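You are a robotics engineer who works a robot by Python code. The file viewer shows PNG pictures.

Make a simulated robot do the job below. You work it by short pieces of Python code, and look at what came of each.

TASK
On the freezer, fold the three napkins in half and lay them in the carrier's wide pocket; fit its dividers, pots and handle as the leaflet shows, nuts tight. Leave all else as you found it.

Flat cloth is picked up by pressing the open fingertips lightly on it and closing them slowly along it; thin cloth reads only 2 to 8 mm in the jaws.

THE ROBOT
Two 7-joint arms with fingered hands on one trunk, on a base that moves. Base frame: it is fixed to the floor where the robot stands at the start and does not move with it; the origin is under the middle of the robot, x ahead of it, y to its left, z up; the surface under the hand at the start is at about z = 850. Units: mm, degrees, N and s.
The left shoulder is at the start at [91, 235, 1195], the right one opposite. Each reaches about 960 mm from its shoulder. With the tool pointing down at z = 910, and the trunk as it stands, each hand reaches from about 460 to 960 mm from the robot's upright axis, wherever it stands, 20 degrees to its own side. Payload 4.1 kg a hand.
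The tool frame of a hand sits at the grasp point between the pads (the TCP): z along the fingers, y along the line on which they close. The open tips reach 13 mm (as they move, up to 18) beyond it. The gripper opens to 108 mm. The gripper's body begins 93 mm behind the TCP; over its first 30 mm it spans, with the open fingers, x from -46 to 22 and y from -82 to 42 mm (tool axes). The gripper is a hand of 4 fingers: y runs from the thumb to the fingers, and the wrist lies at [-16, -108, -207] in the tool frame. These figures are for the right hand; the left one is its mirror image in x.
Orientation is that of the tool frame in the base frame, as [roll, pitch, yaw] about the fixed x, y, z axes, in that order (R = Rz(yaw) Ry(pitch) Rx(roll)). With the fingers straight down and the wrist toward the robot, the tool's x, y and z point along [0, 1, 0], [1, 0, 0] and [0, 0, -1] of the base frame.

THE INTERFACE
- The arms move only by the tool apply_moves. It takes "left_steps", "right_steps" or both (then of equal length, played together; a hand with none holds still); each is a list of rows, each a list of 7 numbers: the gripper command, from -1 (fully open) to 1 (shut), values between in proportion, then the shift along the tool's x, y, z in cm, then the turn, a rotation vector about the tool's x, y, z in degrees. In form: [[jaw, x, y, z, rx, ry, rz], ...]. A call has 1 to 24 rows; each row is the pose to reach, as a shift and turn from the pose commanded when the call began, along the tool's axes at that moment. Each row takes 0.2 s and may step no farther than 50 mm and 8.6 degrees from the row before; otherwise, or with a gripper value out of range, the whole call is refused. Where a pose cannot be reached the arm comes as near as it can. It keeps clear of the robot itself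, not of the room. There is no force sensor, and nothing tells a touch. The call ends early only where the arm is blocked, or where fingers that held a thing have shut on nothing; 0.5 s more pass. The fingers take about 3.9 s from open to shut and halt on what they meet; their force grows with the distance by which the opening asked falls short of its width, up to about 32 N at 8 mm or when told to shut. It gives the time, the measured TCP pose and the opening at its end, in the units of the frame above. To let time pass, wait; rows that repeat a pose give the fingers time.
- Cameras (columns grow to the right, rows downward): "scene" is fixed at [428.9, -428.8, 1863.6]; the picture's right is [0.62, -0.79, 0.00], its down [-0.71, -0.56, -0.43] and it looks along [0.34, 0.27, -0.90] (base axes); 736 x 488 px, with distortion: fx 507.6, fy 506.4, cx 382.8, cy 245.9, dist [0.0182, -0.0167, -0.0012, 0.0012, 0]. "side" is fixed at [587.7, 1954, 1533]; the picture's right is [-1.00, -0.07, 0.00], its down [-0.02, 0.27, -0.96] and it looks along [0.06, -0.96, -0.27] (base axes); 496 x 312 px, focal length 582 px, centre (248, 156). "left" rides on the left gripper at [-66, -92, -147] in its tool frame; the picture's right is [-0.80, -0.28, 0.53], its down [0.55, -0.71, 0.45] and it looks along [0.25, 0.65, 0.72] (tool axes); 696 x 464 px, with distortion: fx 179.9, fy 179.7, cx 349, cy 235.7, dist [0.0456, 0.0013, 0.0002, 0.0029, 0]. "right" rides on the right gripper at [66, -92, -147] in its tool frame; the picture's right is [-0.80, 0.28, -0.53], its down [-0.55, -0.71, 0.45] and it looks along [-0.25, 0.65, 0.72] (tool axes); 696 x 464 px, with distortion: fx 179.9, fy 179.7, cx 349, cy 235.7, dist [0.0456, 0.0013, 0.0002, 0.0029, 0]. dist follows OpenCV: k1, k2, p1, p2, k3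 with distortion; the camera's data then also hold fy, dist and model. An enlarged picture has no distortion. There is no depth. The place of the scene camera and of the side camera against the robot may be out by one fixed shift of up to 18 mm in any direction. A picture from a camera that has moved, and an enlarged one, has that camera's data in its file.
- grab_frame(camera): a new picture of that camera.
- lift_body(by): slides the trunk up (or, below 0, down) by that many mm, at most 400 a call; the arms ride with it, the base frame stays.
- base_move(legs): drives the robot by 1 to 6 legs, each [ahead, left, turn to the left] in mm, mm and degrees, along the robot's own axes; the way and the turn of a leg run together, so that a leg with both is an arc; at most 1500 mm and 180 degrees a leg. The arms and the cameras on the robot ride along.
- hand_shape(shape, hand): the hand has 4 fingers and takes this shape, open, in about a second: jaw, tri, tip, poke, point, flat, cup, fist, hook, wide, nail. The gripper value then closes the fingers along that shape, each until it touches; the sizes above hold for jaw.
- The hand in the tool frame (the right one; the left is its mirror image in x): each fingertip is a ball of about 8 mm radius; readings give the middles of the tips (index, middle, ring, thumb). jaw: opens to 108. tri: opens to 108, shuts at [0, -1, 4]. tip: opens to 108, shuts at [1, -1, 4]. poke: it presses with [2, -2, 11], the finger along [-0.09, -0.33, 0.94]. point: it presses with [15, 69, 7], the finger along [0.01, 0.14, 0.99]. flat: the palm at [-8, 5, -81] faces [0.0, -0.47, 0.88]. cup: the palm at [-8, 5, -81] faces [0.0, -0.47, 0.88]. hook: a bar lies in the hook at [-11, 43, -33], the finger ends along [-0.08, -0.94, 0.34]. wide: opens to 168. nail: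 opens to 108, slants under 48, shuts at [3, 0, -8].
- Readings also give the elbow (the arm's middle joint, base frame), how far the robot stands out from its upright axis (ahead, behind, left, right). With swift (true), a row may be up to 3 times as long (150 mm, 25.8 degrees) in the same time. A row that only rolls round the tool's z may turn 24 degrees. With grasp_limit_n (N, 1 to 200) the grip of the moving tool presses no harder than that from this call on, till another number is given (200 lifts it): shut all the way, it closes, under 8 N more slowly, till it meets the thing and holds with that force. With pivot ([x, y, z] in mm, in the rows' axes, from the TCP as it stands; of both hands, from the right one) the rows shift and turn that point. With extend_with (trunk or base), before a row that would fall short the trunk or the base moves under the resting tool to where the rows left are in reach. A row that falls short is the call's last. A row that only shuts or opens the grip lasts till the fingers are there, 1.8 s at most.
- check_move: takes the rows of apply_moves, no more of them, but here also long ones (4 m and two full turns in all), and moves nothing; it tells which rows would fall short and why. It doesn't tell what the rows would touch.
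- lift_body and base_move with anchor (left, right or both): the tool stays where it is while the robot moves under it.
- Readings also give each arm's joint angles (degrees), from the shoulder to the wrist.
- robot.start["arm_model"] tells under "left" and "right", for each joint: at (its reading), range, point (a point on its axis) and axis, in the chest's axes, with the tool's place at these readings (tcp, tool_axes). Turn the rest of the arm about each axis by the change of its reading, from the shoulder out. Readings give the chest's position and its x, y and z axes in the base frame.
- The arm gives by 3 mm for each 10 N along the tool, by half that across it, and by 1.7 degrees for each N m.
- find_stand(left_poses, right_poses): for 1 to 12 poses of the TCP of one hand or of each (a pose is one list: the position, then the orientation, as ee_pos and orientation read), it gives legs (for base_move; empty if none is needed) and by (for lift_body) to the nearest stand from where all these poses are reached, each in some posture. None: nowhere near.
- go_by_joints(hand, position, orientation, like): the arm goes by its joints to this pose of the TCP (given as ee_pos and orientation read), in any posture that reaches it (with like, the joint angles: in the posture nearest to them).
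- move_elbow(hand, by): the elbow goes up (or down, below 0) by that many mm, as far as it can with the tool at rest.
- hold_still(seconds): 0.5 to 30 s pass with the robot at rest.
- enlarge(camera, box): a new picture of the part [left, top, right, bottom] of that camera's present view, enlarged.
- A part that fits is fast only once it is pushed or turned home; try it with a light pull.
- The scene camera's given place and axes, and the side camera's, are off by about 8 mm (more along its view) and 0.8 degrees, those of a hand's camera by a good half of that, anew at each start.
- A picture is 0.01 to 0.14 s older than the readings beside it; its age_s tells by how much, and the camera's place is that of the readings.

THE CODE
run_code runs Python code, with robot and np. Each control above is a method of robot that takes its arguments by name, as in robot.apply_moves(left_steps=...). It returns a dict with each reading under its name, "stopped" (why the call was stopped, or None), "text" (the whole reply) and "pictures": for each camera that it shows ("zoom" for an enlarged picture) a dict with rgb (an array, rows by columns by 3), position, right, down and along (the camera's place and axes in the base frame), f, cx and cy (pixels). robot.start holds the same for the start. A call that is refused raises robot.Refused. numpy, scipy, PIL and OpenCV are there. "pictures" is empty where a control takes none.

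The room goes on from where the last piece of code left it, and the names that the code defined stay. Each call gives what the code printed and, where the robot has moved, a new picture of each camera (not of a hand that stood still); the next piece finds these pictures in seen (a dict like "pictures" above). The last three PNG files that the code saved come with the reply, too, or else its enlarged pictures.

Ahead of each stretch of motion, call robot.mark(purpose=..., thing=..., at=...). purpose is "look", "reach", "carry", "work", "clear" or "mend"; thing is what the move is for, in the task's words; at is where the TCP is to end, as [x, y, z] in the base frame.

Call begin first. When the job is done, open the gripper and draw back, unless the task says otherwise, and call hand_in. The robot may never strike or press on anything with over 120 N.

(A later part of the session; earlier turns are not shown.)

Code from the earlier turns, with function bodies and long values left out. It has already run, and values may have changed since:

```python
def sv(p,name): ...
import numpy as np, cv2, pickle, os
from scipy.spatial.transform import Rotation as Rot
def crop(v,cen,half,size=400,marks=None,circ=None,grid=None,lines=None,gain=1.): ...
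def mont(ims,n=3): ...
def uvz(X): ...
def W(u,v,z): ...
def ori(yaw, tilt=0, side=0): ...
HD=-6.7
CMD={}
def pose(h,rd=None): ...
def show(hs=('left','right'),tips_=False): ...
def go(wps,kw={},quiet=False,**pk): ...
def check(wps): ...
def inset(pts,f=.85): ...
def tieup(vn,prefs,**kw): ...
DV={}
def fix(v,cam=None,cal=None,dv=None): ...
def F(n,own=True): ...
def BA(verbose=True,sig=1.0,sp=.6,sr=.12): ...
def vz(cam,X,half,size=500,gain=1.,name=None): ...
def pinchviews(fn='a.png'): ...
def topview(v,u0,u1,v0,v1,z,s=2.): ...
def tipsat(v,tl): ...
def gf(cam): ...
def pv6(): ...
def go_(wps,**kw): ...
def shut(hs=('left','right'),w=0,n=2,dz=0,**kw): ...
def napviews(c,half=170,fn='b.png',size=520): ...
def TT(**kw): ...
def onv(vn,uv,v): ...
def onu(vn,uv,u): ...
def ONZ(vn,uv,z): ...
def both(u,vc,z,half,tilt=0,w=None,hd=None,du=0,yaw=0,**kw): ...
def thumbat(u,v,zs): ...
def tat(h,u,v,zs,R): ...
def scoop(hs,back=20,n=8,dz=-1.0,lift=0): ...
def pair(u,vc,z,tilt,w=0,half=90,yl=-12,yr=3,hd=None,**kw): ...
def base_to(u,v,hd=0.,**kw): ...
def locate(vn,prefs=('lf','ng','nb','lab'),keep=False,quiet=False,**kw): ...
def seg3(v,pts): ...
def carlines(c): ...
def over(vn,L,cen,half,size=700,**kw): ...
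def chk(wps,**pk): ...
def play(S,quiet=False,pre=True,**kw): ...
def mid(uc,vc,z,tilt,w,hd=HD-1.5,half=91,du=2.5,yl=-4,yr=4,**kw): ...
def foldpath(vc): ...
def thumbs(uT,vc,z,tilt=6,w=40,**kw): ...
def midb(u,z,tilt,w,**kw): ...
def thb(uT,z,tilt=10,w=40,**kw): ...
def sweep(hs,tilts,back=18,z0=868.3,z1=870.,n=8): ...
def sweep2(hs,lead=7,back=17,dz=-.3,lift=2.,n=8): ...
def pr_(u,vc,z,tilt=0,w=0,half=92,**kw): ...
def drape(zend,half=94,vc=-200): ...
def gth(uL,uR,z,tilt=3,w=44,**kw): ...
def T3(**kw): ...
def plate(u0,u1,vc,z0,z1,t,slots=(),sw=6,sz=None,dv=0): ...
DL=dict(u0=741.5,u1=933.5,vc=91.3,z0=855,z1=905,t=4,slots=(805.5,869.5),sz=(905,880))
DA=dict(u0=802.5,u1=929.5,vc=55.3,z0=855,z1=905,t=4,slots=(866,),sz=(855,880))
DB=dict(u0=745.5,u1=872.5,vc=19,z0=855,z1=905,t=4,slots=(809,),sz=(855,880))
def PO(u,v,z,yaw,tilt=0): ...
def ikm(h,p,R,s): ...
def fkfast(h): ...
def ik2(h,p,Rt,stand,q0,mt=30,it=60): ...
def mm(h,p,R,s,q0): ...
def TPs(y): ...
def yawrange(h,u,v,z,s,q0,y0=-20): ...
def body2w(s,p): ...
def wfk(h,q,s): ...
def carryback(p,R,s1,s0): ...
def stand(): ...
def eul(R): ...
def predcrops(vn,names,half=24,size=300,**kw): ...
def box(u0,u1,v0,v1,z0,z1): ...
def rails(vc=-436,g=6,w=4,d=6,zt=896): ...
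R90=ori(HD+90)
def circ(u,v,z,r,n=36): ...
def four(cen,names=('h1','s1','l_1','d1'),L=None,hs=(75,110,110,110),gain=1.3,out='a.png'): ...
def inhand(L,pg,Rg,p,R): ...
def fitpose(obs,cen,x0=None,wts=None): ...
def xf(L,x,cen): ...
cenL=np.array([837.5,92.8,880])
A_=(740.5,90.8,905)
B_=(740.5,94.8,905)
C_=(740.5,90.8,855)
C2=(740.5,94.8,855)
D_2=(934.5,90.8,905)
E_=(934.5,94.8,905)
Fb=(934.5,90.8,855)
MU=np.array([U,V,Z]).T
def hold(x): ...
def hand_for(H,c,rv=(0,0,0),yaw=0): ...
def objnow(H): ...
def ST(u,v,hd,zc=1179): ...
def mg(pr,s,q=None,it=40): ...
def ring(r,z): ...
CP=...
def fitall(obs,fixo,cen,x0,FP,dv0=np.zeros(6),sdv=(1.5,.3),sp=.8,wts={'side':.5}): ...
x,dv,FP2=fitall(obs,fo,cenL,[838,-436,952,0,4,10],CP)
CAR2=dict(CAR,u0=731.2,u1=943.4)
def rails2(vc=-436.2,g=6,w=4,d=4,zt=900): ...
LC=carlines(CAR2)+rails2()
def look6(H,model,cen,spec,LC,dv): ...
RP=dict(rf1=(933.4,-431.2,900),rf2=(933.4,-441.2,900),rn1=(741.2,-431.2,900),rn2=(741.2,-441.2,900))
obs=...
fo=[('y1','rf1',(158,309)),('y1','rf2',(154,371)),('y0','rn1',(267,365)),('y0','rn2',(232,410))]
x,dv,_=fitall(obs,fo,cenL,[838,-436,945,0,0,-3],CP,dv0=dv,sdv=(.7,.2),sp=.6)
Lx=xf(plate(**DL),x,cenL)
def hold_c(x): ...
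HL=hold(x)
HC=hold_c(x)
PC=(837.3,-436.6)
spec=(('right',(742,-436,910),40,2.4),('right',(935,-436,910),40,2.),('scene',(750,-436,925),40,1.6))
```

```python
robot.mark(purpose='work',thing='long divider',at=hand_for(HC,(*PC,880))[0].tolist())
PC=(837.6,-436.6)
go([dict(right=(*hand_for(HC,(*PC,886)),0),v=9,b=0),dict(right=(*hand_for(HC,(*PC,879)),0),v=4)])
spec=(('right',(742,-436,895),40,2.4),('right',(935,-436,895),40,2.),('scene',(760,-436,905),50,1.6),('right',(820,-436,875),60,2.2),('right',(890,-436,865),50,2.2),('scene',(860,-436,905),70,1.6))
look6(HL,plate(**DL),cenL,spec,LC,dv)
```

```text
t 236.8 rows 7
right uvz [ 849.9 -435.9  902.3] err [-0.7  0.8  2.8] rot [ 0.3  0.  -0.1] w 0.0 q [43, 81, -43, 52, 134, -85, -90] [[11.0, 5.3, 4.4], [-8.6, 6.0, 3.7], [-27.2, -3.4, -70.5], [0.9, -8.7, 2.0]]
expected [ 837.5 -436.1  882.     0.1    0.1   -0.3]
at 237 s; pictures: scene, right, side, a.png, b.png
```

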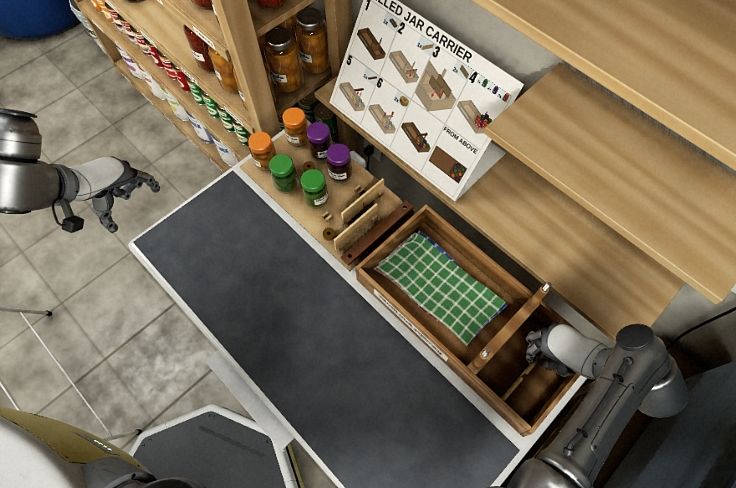

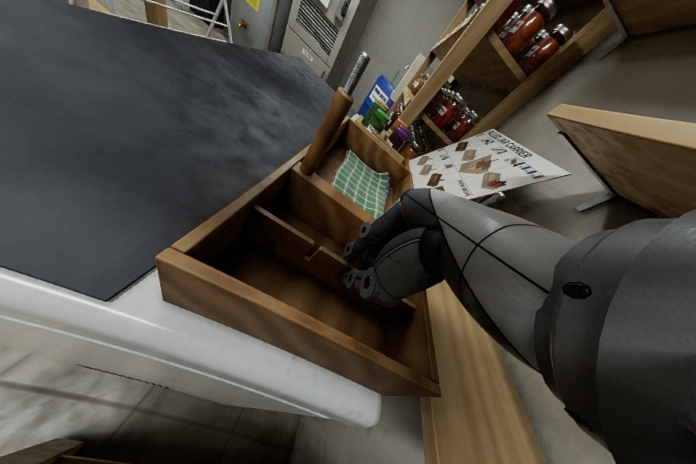

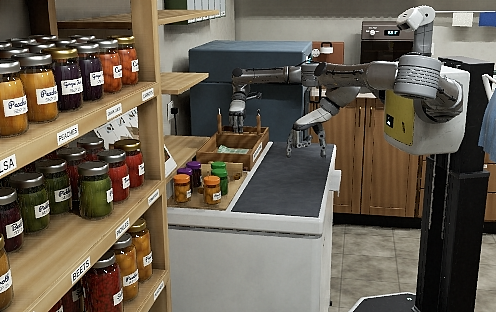

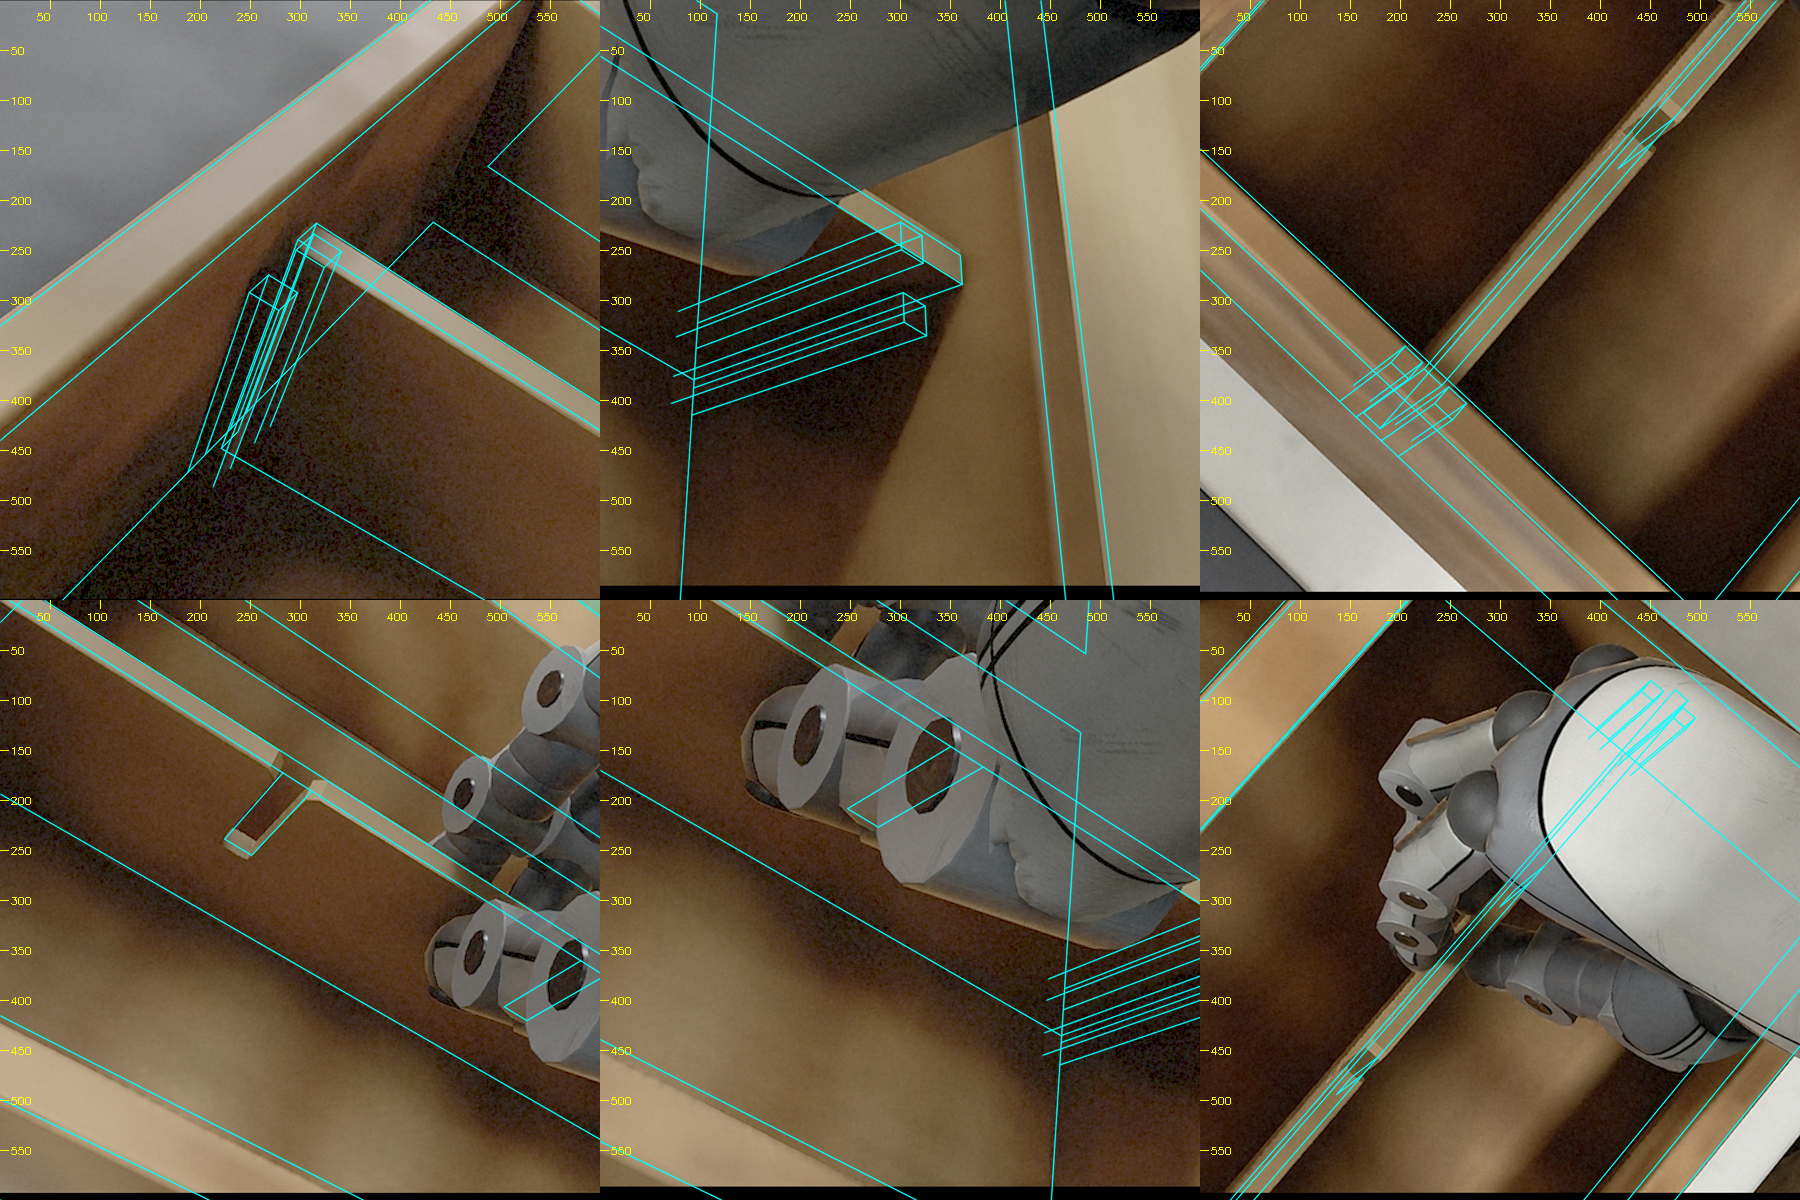

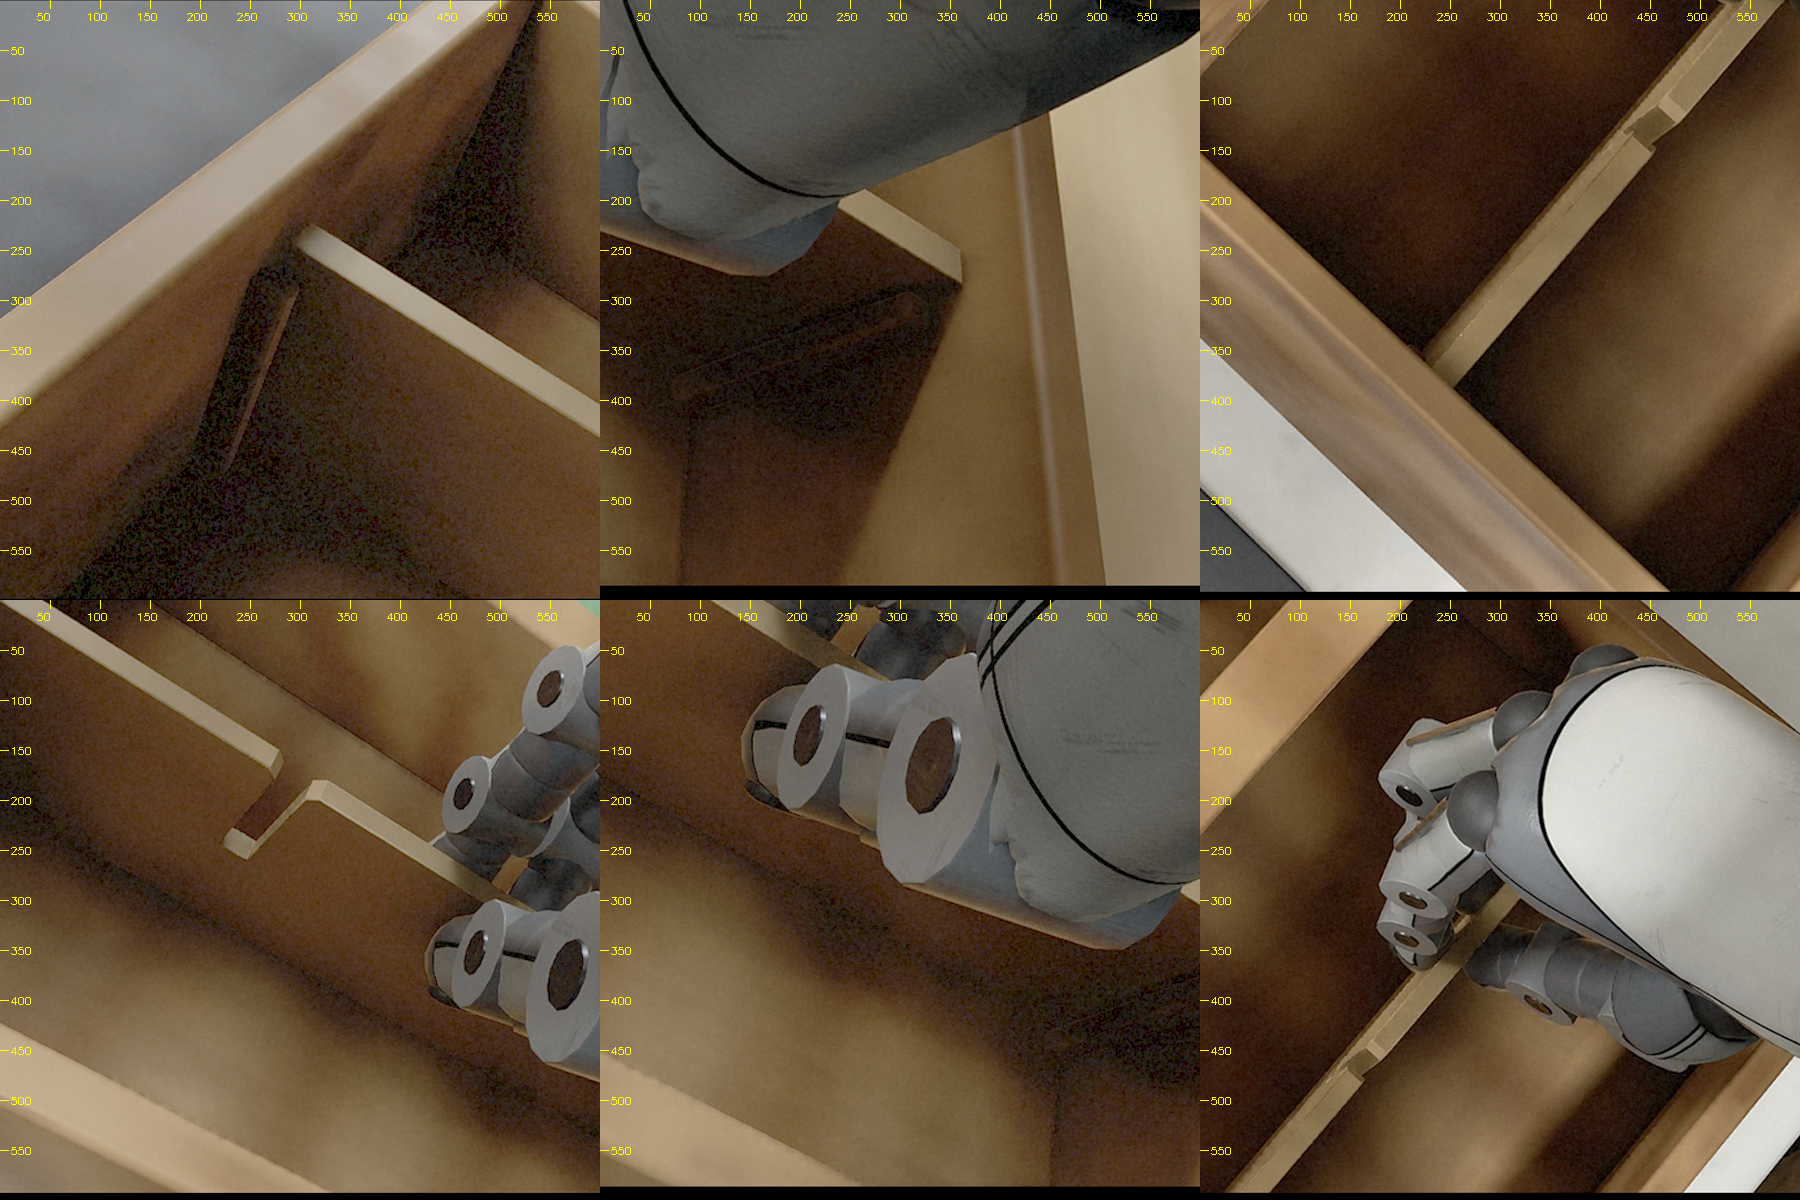

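```python
go([dict(right=(*hand_for(HC,(*PC,873.5)),0))],v=3); print(objnow(HL).round(1))
a=vz('right',W(804,-436,900),25,size=500,name='p1',gain=2); 
go([dict(right=(*hand_for(HC,(*PC,884.5)),0))],v=6); print(objnow(HL).round(1))
b=vz('right',W(804,-436,900),25,size=500,name='p2',gain=2)
Lx=xf(plate(**DL),np.array([837.5,-436.1,882,0,0,0]),cenL)
for n in('p1','p2'): DV[n]=dv
sv(mont([crop(F(n),(250,250),250,500,lines=[seg3(F(n),l) for l in Lx]) for n in('p1','p2')],2),'a.png')
```

```text
t 237.9 rows 3
right uvz [ 849.8 -435.5  901.8] err [-0.7  1.2  7.8] rot [ 0.3 -0.2 -0.1] w 0.0 q [43, 80, -43, 52, 134, -85, -90] [[11.0, 5.3, 4.4], [-9.1, 5.8, 2.8], [-27.2, -3.4, -70.5], [0.9, -8.7, 2.0]]
[ 837.5 -435.7  881.5    0.1   -0.2   -0.3]
t 239.0 rows 3
right uvz [ 849.6 -436.1  903.6] err [-0.9  0.7 -1.4] rot [ 0.2  0.1 -0.1] w 0.0 q [44, 82, -46, 53, 136, -85, -91] [[11.0, 5.3, 4.4], [-9.1, 5.8, 2.8], [-27.2, -3.4, -70.5], [0.9, -9.0, 1.8]]
[ 837.2 -436.3  883.3    0.     0.1   -0.3]
at 239 s; pictures: scene, side, a.png
```

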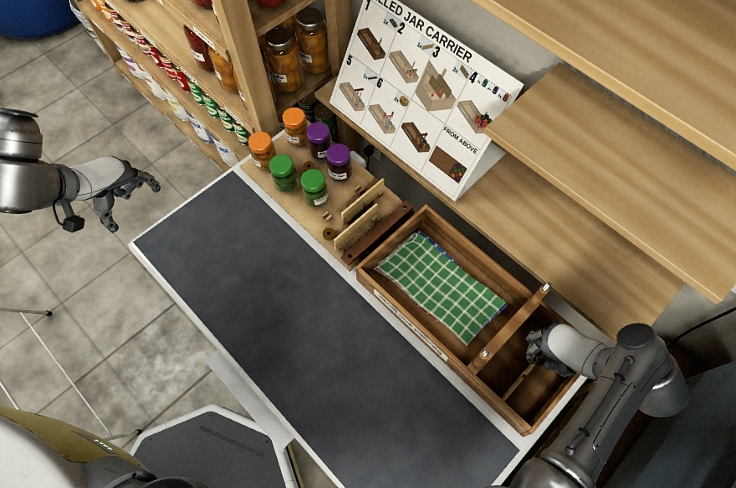

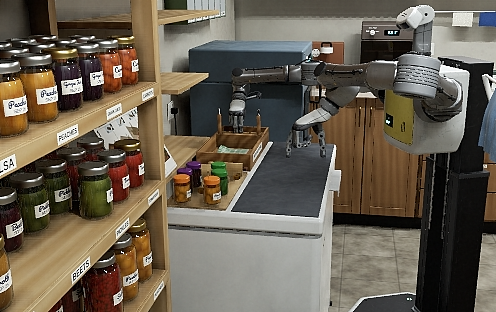

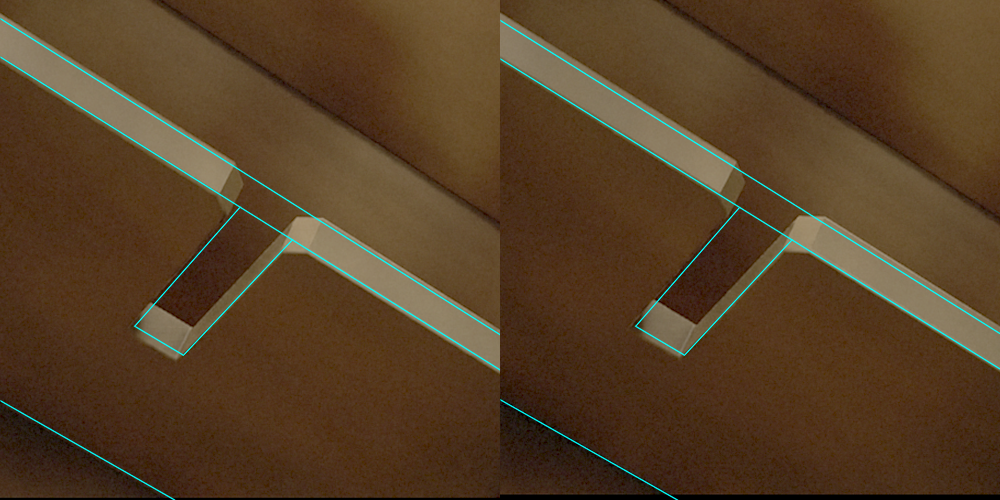

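```python
go([dict(right=(*hand_for(HC,(*PC,887.5)),0))],v=6); print(objnow(HL).round(1))
b=vz('right',W(804,-436,900),25,size=500,name='p3',gain=2); DV['p3']=dv
sv(mont([crop(F(n),(250,250),250,500,lines=[seg3(F(n),l) for l in Lx]) for n in('p1','p2','p3')],3),'a.png')
```

```text
t 239.7 rows 1
right uvz [ 849.9 -436.1  907.5] err [-0.6  0.6 -0.5] rot [ 0.2  0.1 -0. ] w 0.0 q [44, 82, -45, 53, 135, -85, -90] [[8.8, 5.6, 4.1], [-9.1, 5.8, 2.8], [-27.2, -3.4, -70.5], [0.9, -9.0, 1.8]]
[ 837.5 -436.4  887.2    0.     0.1   -0.2]
at 240 s; pictures: scene, right, side, a.png
```

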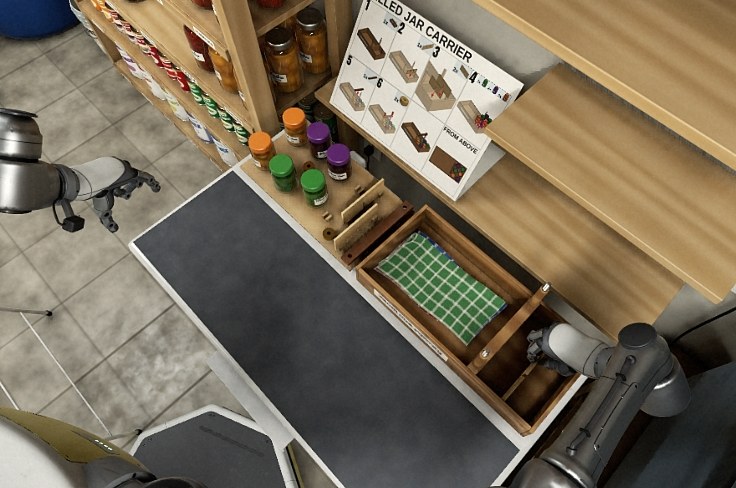

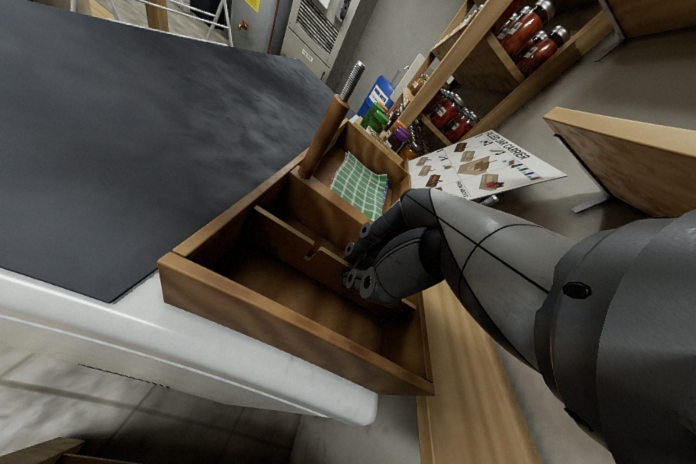

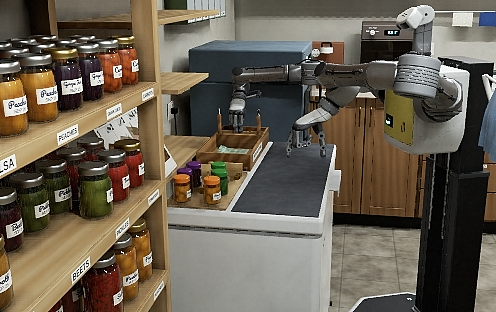

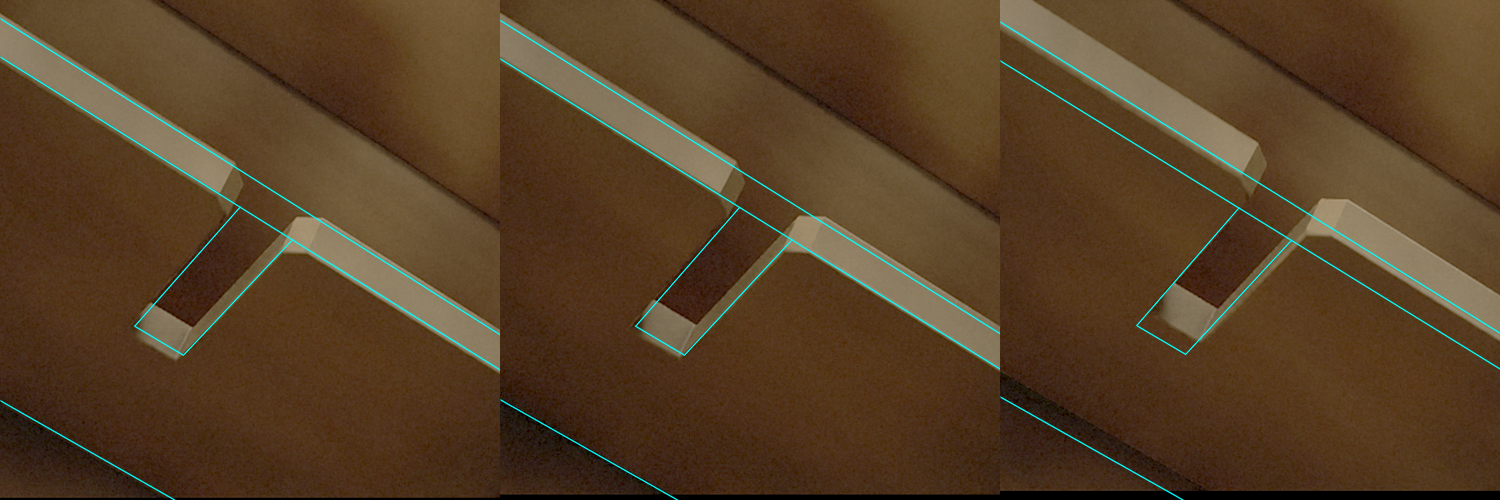

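```python
def zstep(H,Hm,c,z,v=4,rv=(0,0,0),yaw=0):
    go([dict(right=(*hand_for(H,(*c,z),rv,yaw),0))],v=v,quiet=True); p,R=pose('right'); e=uvz(p-CMD['right'][0])
    print('cmd %.1f'%z,'obj',objnow(Hm)[:3].round(1),'err',e,'F %.1f'%((e[2]+.4)/.3))
zstep(HC,HL,PC,905,v=12)
zstep(HC,HL,PC,884,v=12)
for z in (881,877,872,867.5): zstep(HC,HL,PC,z,v=5)
b=vz('right',W(804,-436,900),25,size=500,name='p4',gain=2); DV['p4']=dv
zstep(HC,HL,PC,883,v=8)
b=vz('right',W(804,-436,900),25,size=500,name='p5',gain=2); DV['p5']=dv
show(('right',),True)
sv(mont([crop(F(n),(250,250),250,500,lines=[seg3(F(n),l) for l in Lx]) for n in('p1','p4','p5')],3),'a.png')
```

```text
cmd 905.0 obj [ 837.6 -436.4  904.2] err [-0.5  0.6 -1. ] F -2.1
cmd 884.0 obj [ 837.8 -436.2  884. ] err [-0.3  0.8 -0.2] F 0.5
cmd 881.0 obj [ 837.4 -436.1  882.2] err [-0.8  0.9  1. ] F 4.5
cmd 877.0 obj [ 837.5 -435.7  881.8] err [-0.7  1.2  4.6] F 16.5
cmd 872.0 obj [ 837.4 -435.7  881.3] err [-0.8  1.3  9.1] F 31.5
cmd 867.5 obj [ 837.6 -435.8  880.7] err [-0.7  1.1 13.1] F 44.9
cmd 883.0 obj [ 837.7 -436.2  882.4] err [-0.5  0.9 -0.8] F -1.5
right uvz [ 850.1 -435.9  902.7] err [-0.5  0.9 -0.8] rot [ 0.2  0.1 -0. ] w 0.0 q [43, 81, -44, 53, 134, -85, -90] [[10.7, 6.7, 4.7], [-8.7, 7.0, 4.6], [-27.2, -3.4, -70.5], [1.5, -6.9, 2.1]]
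at 246 s; pictures: scene, right, side, a.png
```

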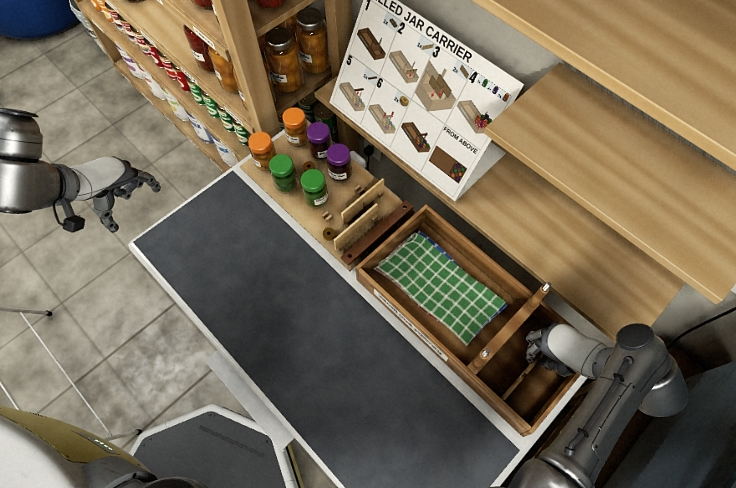

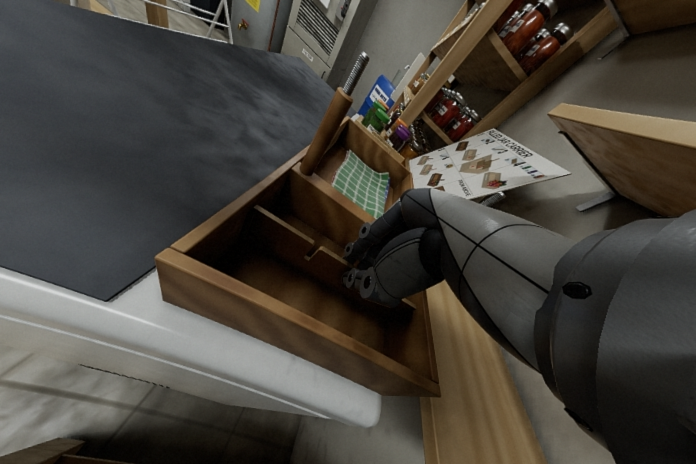

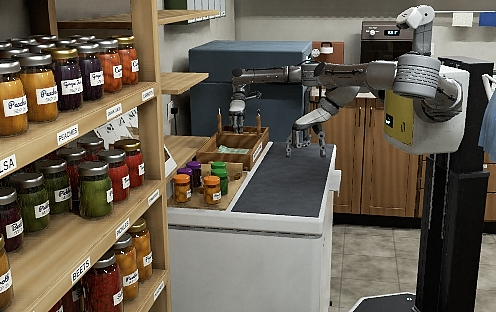

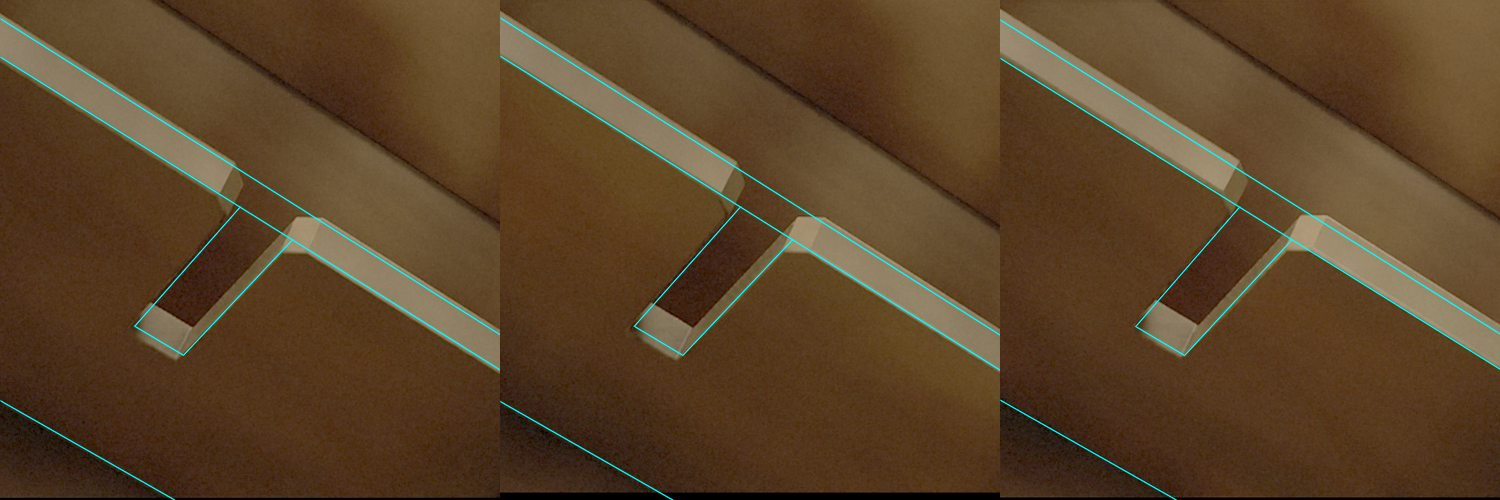

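```python
p,R=CMD['right']
robot.mark(purpose='clear',thing='long divider',at=W(843,-430,1000).tolist())
go([dict(right=(p-[0,0,1.2],R,18),gv=30)],quiet=True)
robot.mark(purpose='reach',thing='short divider',at=W(896,56.8,901.5).tolist())
go([dict(right=(p+[0,0,30],R,20),v=20,b=10),dict(right=(W(843,-432,1005),R90,20),b=40),dict(right=(W(850,-250,1010),R90,20),b=60),dict(right=(W(896,56.8,990),R90,19),b=40),dict(right=(W(896,57,930),R90,18),v=25)])
four((880,56.8,900),hs=(80,110,110,110),L=plate(**DA)+plate(**DB))
vz('scene',W(838,-436,900),115,size=900,name='pk',gain=1.6); sv(crop(F('pk'),(450,450),450,900,lines=[seg3(F('pk'),l) for l in Lx]),'b.png')
```

```text
t 252.2 rows 19
right uvz [895.7  57.6 930. ] err [-0.3  0.6  0. ] rot [-0.   0.  -0.3] w 19.8 q [71, 46, -58, 67, 103, -64, -39] [[10.5, 16.8, 3.5], [-8.5, 17.4, 3.9], [-27.1, -8.1, -60.6], [-0.8, -18.8, 2.8]]
at 252 s; pictures: scene, right, side, a.png, b.png
```

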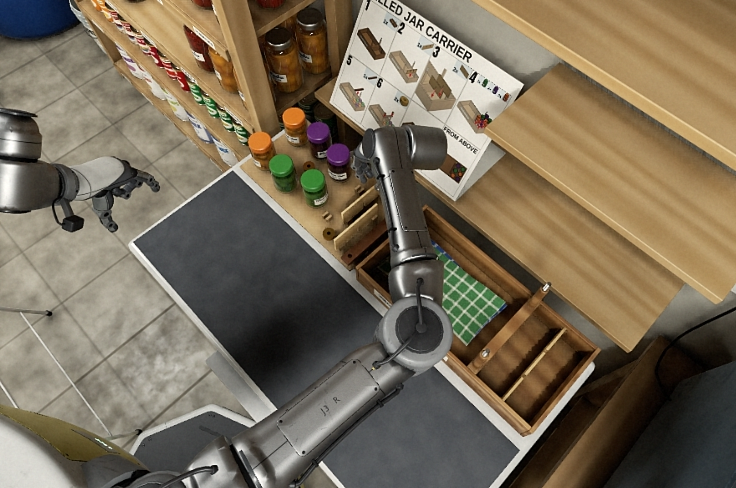

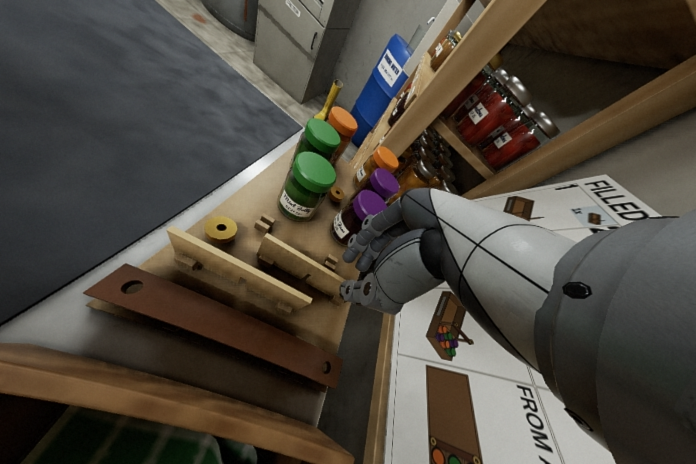

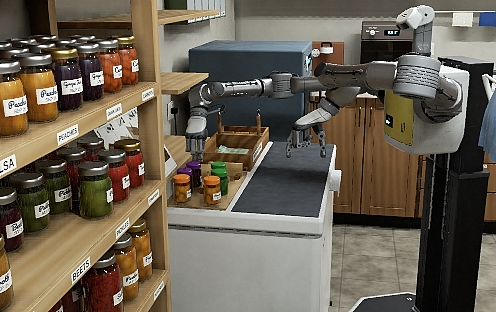

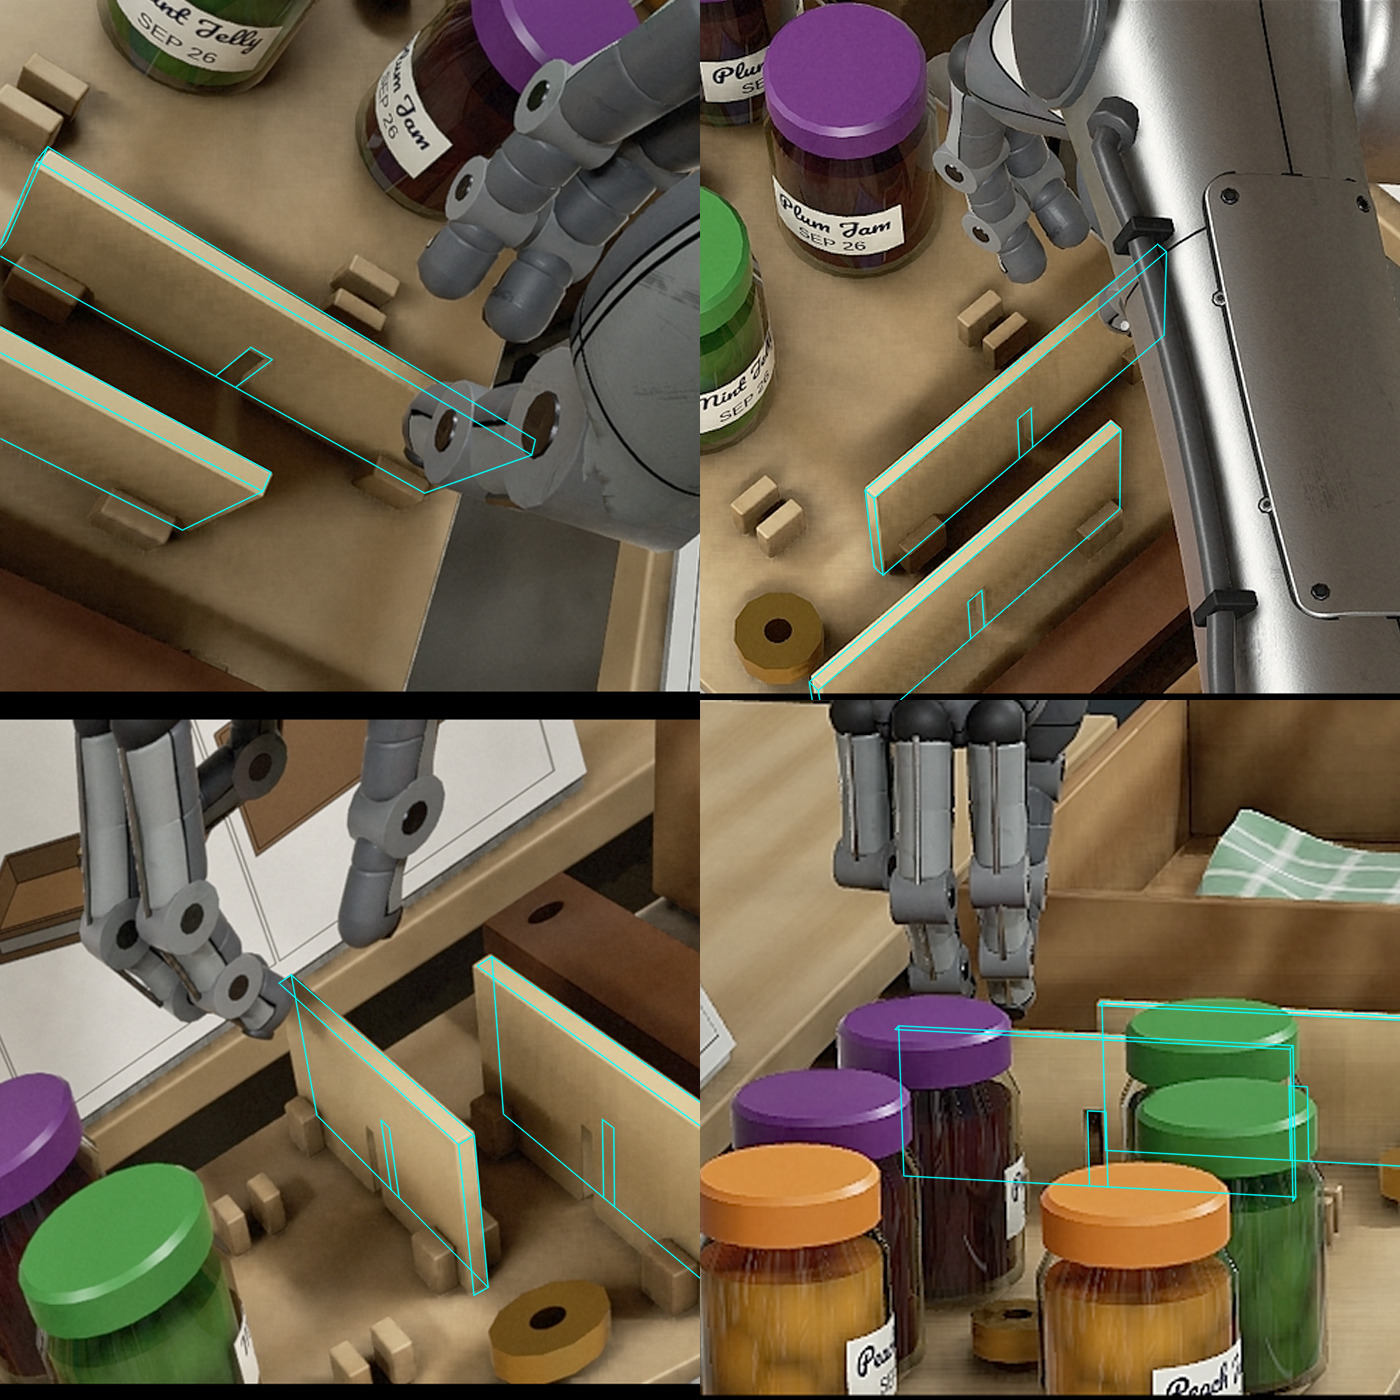

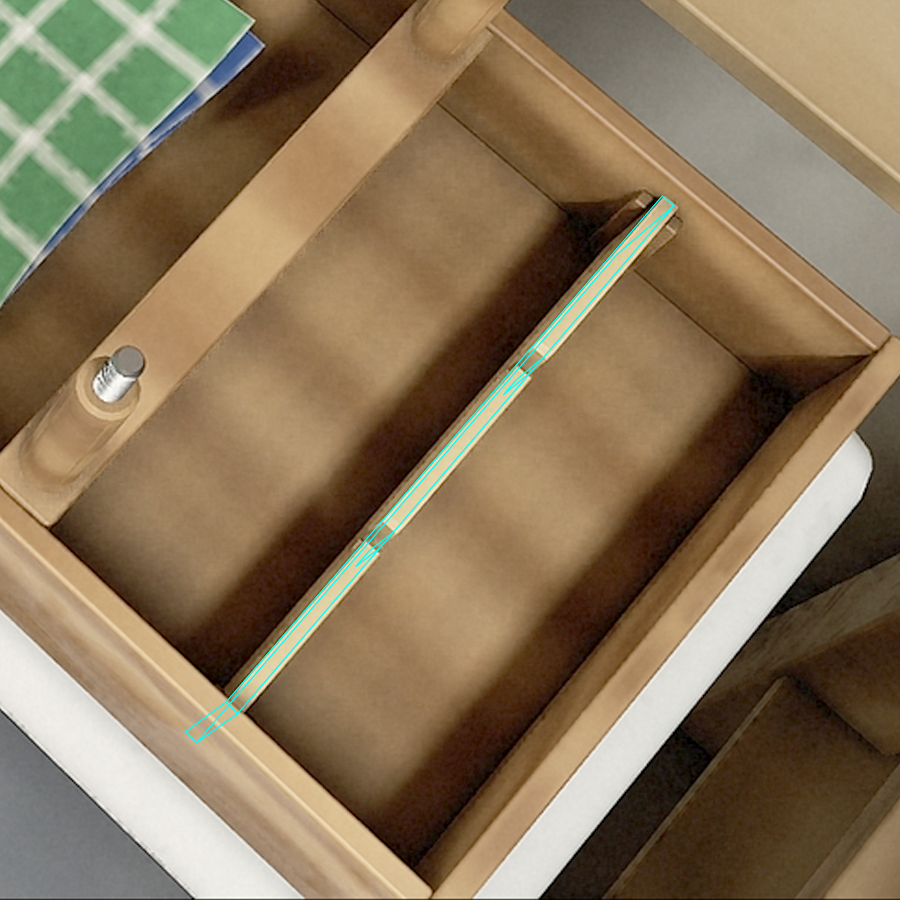

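```python
go([dict(right=(W(896,56.8,900),R90,16))],v=14,quiet=True)
shut(('right',))
pg,Rg=pose('right')
cenS=np.array([866,56.8,880.]); HS0=hold(np.r_[cenS,0,0,0]); print(HS0[0])
robot.mark(purpose='carry',thing='short divider',at=W(871,-466,902).tolist())
tgt=lambda z,u=871,v=-436.3,H=None:hand_for(H or HS0,(u,v,z),yaw=-90)
print([uvz(tgt(z)[0]) for z in (950,882)],eul(tgt(950)[1]),eul(ori(HD)))
wps=[dict(right=(W(896,56.8,920),R90,0),v=10,b=0),dict(right=(W(896,56.8,980),R90,0),v=30,b=20),dict(right=(W(870,-170,1075),ori(HD+45),0),b=80),dict(right=(tgt(1062,u=860)[0],tgt(1062)[1],0),b=25),dict(right=(*tgt(950),0),v=30)]
go(wps)
xo=objnow(HS0); print(xo)
LL=xf(plate(**DL),np.array([837.5,-436.2,882,0,0,0]),cenL)
four((871,-436,930),L=xf(plate(**DA),xo,cenS)+LL+carlines(CAR2),hs=(100,100,100,100),names=('h2','s2',None,'d2'),gain=1.6)
```

```text
t 255.3 rows 2
right uvz [895.8  57.8 899.8] err [-0.2  1.  -0.2] rot [ 0.1 -0.  -0.1] w 0.8 q [69, 45, -58, 66, 102, -62, -40] [[6.6, 6.5, 4.2], [-9.5, 6.2, 3.8], [-27.5, -6.8, -67.6], [1.0, -8.3, 2.0]]
[29.8 -1.1 19.8]
[array([ 872. , -466.1,  969.8]), array([ 872. , -466.1,  901.8])] [179.9, 0.0, 83.20000000000002] [180.0, 0.0, 83.3]
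t 261.1 rows 23
right uvz [ 871.9 -465.7  969.8] err [-0.1  0.4  0. ] rot [ 0.2 -0.   0. ] w 0.0 q [48, 105, -69, 101, 72, -37, 50] [[13.0, 5.5, 2.3], [-9.4, 4.8, 3.8], [-26.7, -3.4, -70.8], [0.7, -9.4, 1.9]]
[ 870.9 -435.8  950.1    0.2    0.2  -90. ]
at 261 s; pictures: scene, right, side, a.png
```

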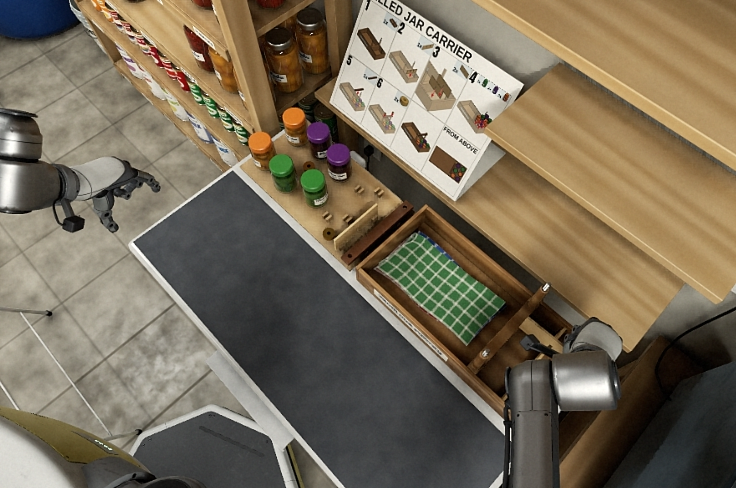

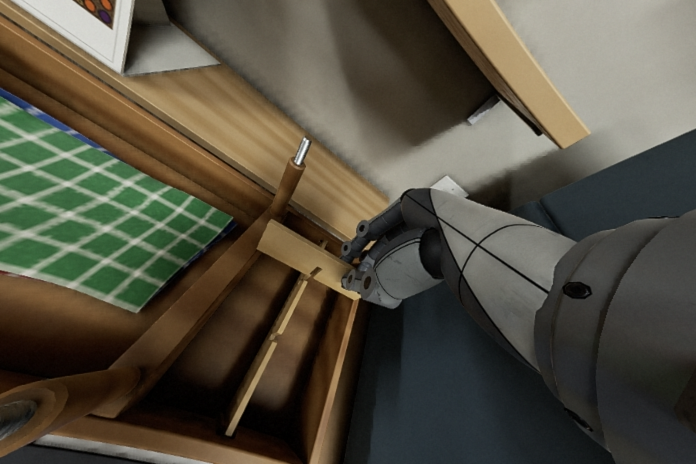

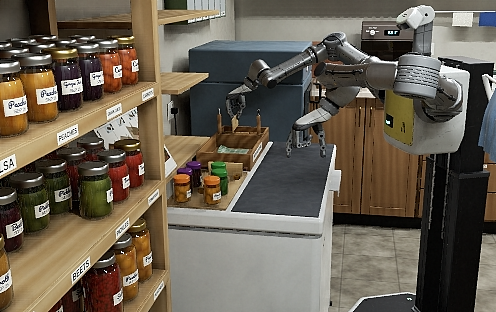

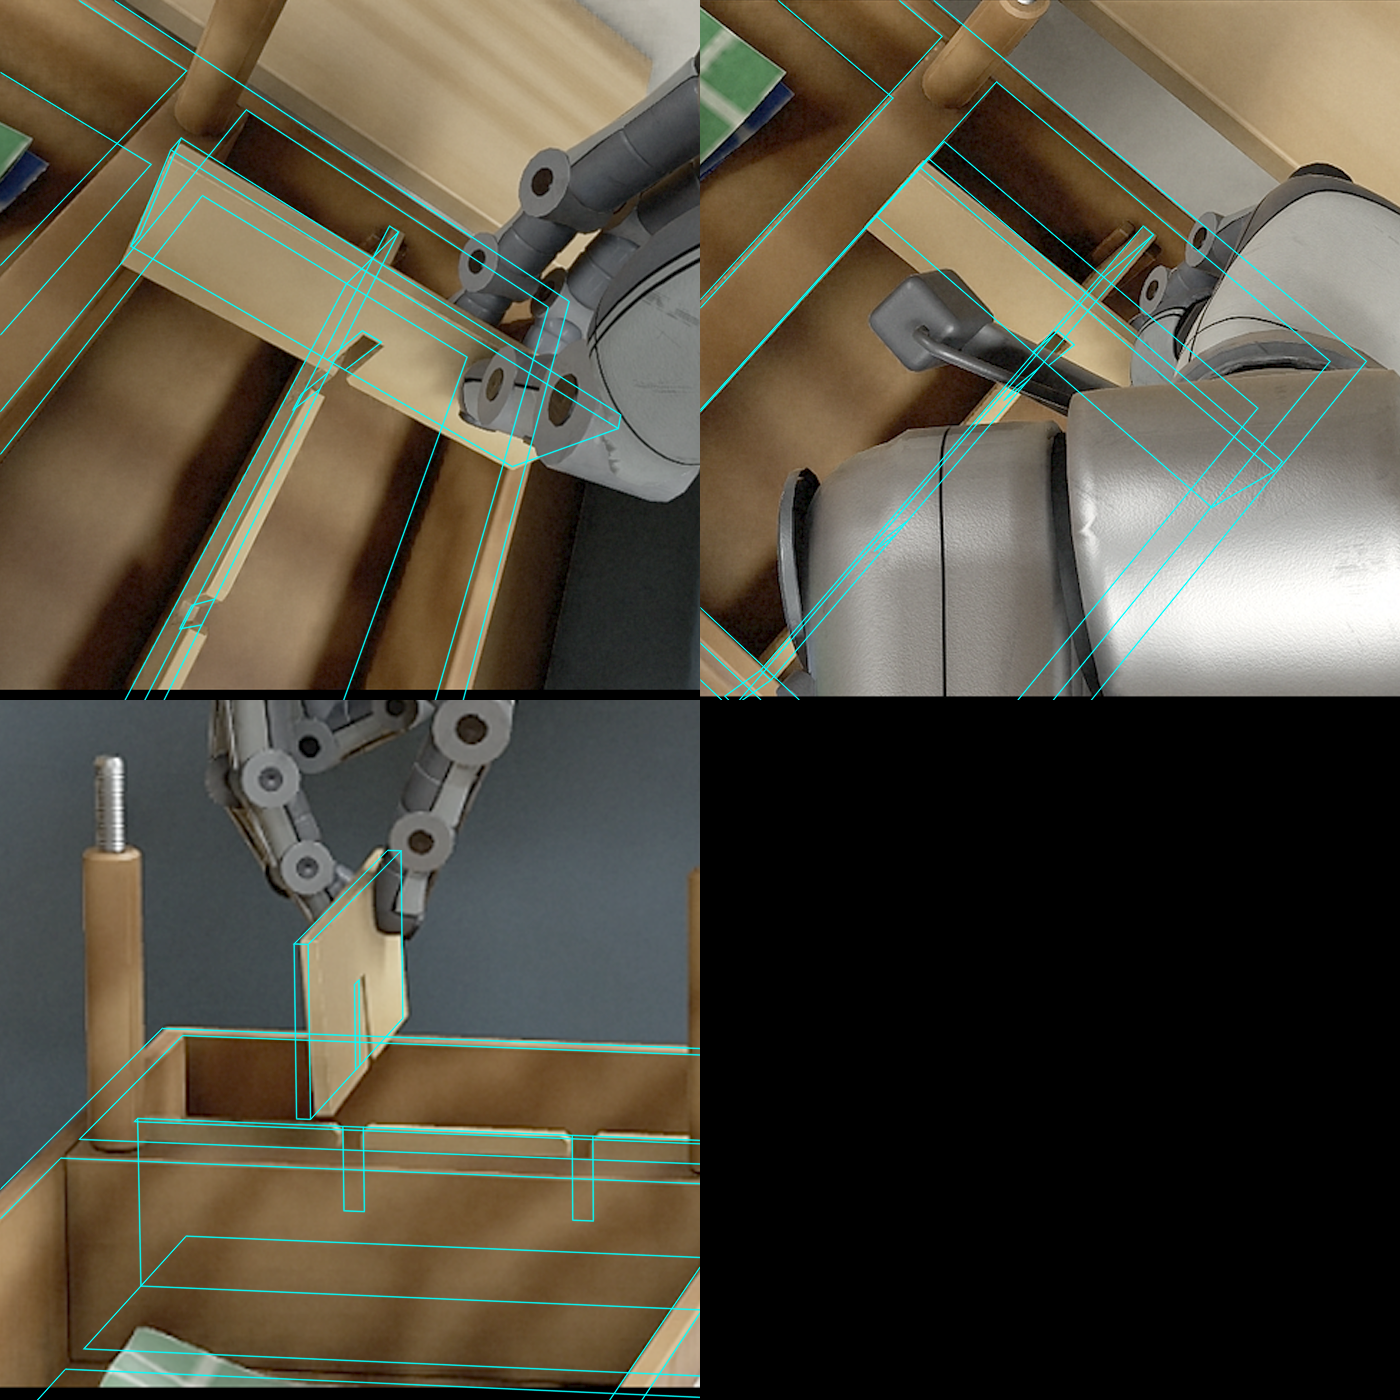

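```python
LC=carlines(CAR2)+LL
spec=(('right',(869,-375,945),35,1.4),('right',(869,-436,925),30,1.4),('right',(869,-490,930),35,1.4),('side',(868,-400,945),45,1.3),('scene',(869,-405,945),45,1.5),('right',(804,-436,905),20,1.6))
look6(HS0,plate(**DA),cenS,spec,LC,np.zeros(6))
```

```text
expected [ 870.9 -435.8  950.1    0.2    0.2  -90. ]
at 261 s; pictures: a.png, b.png
```

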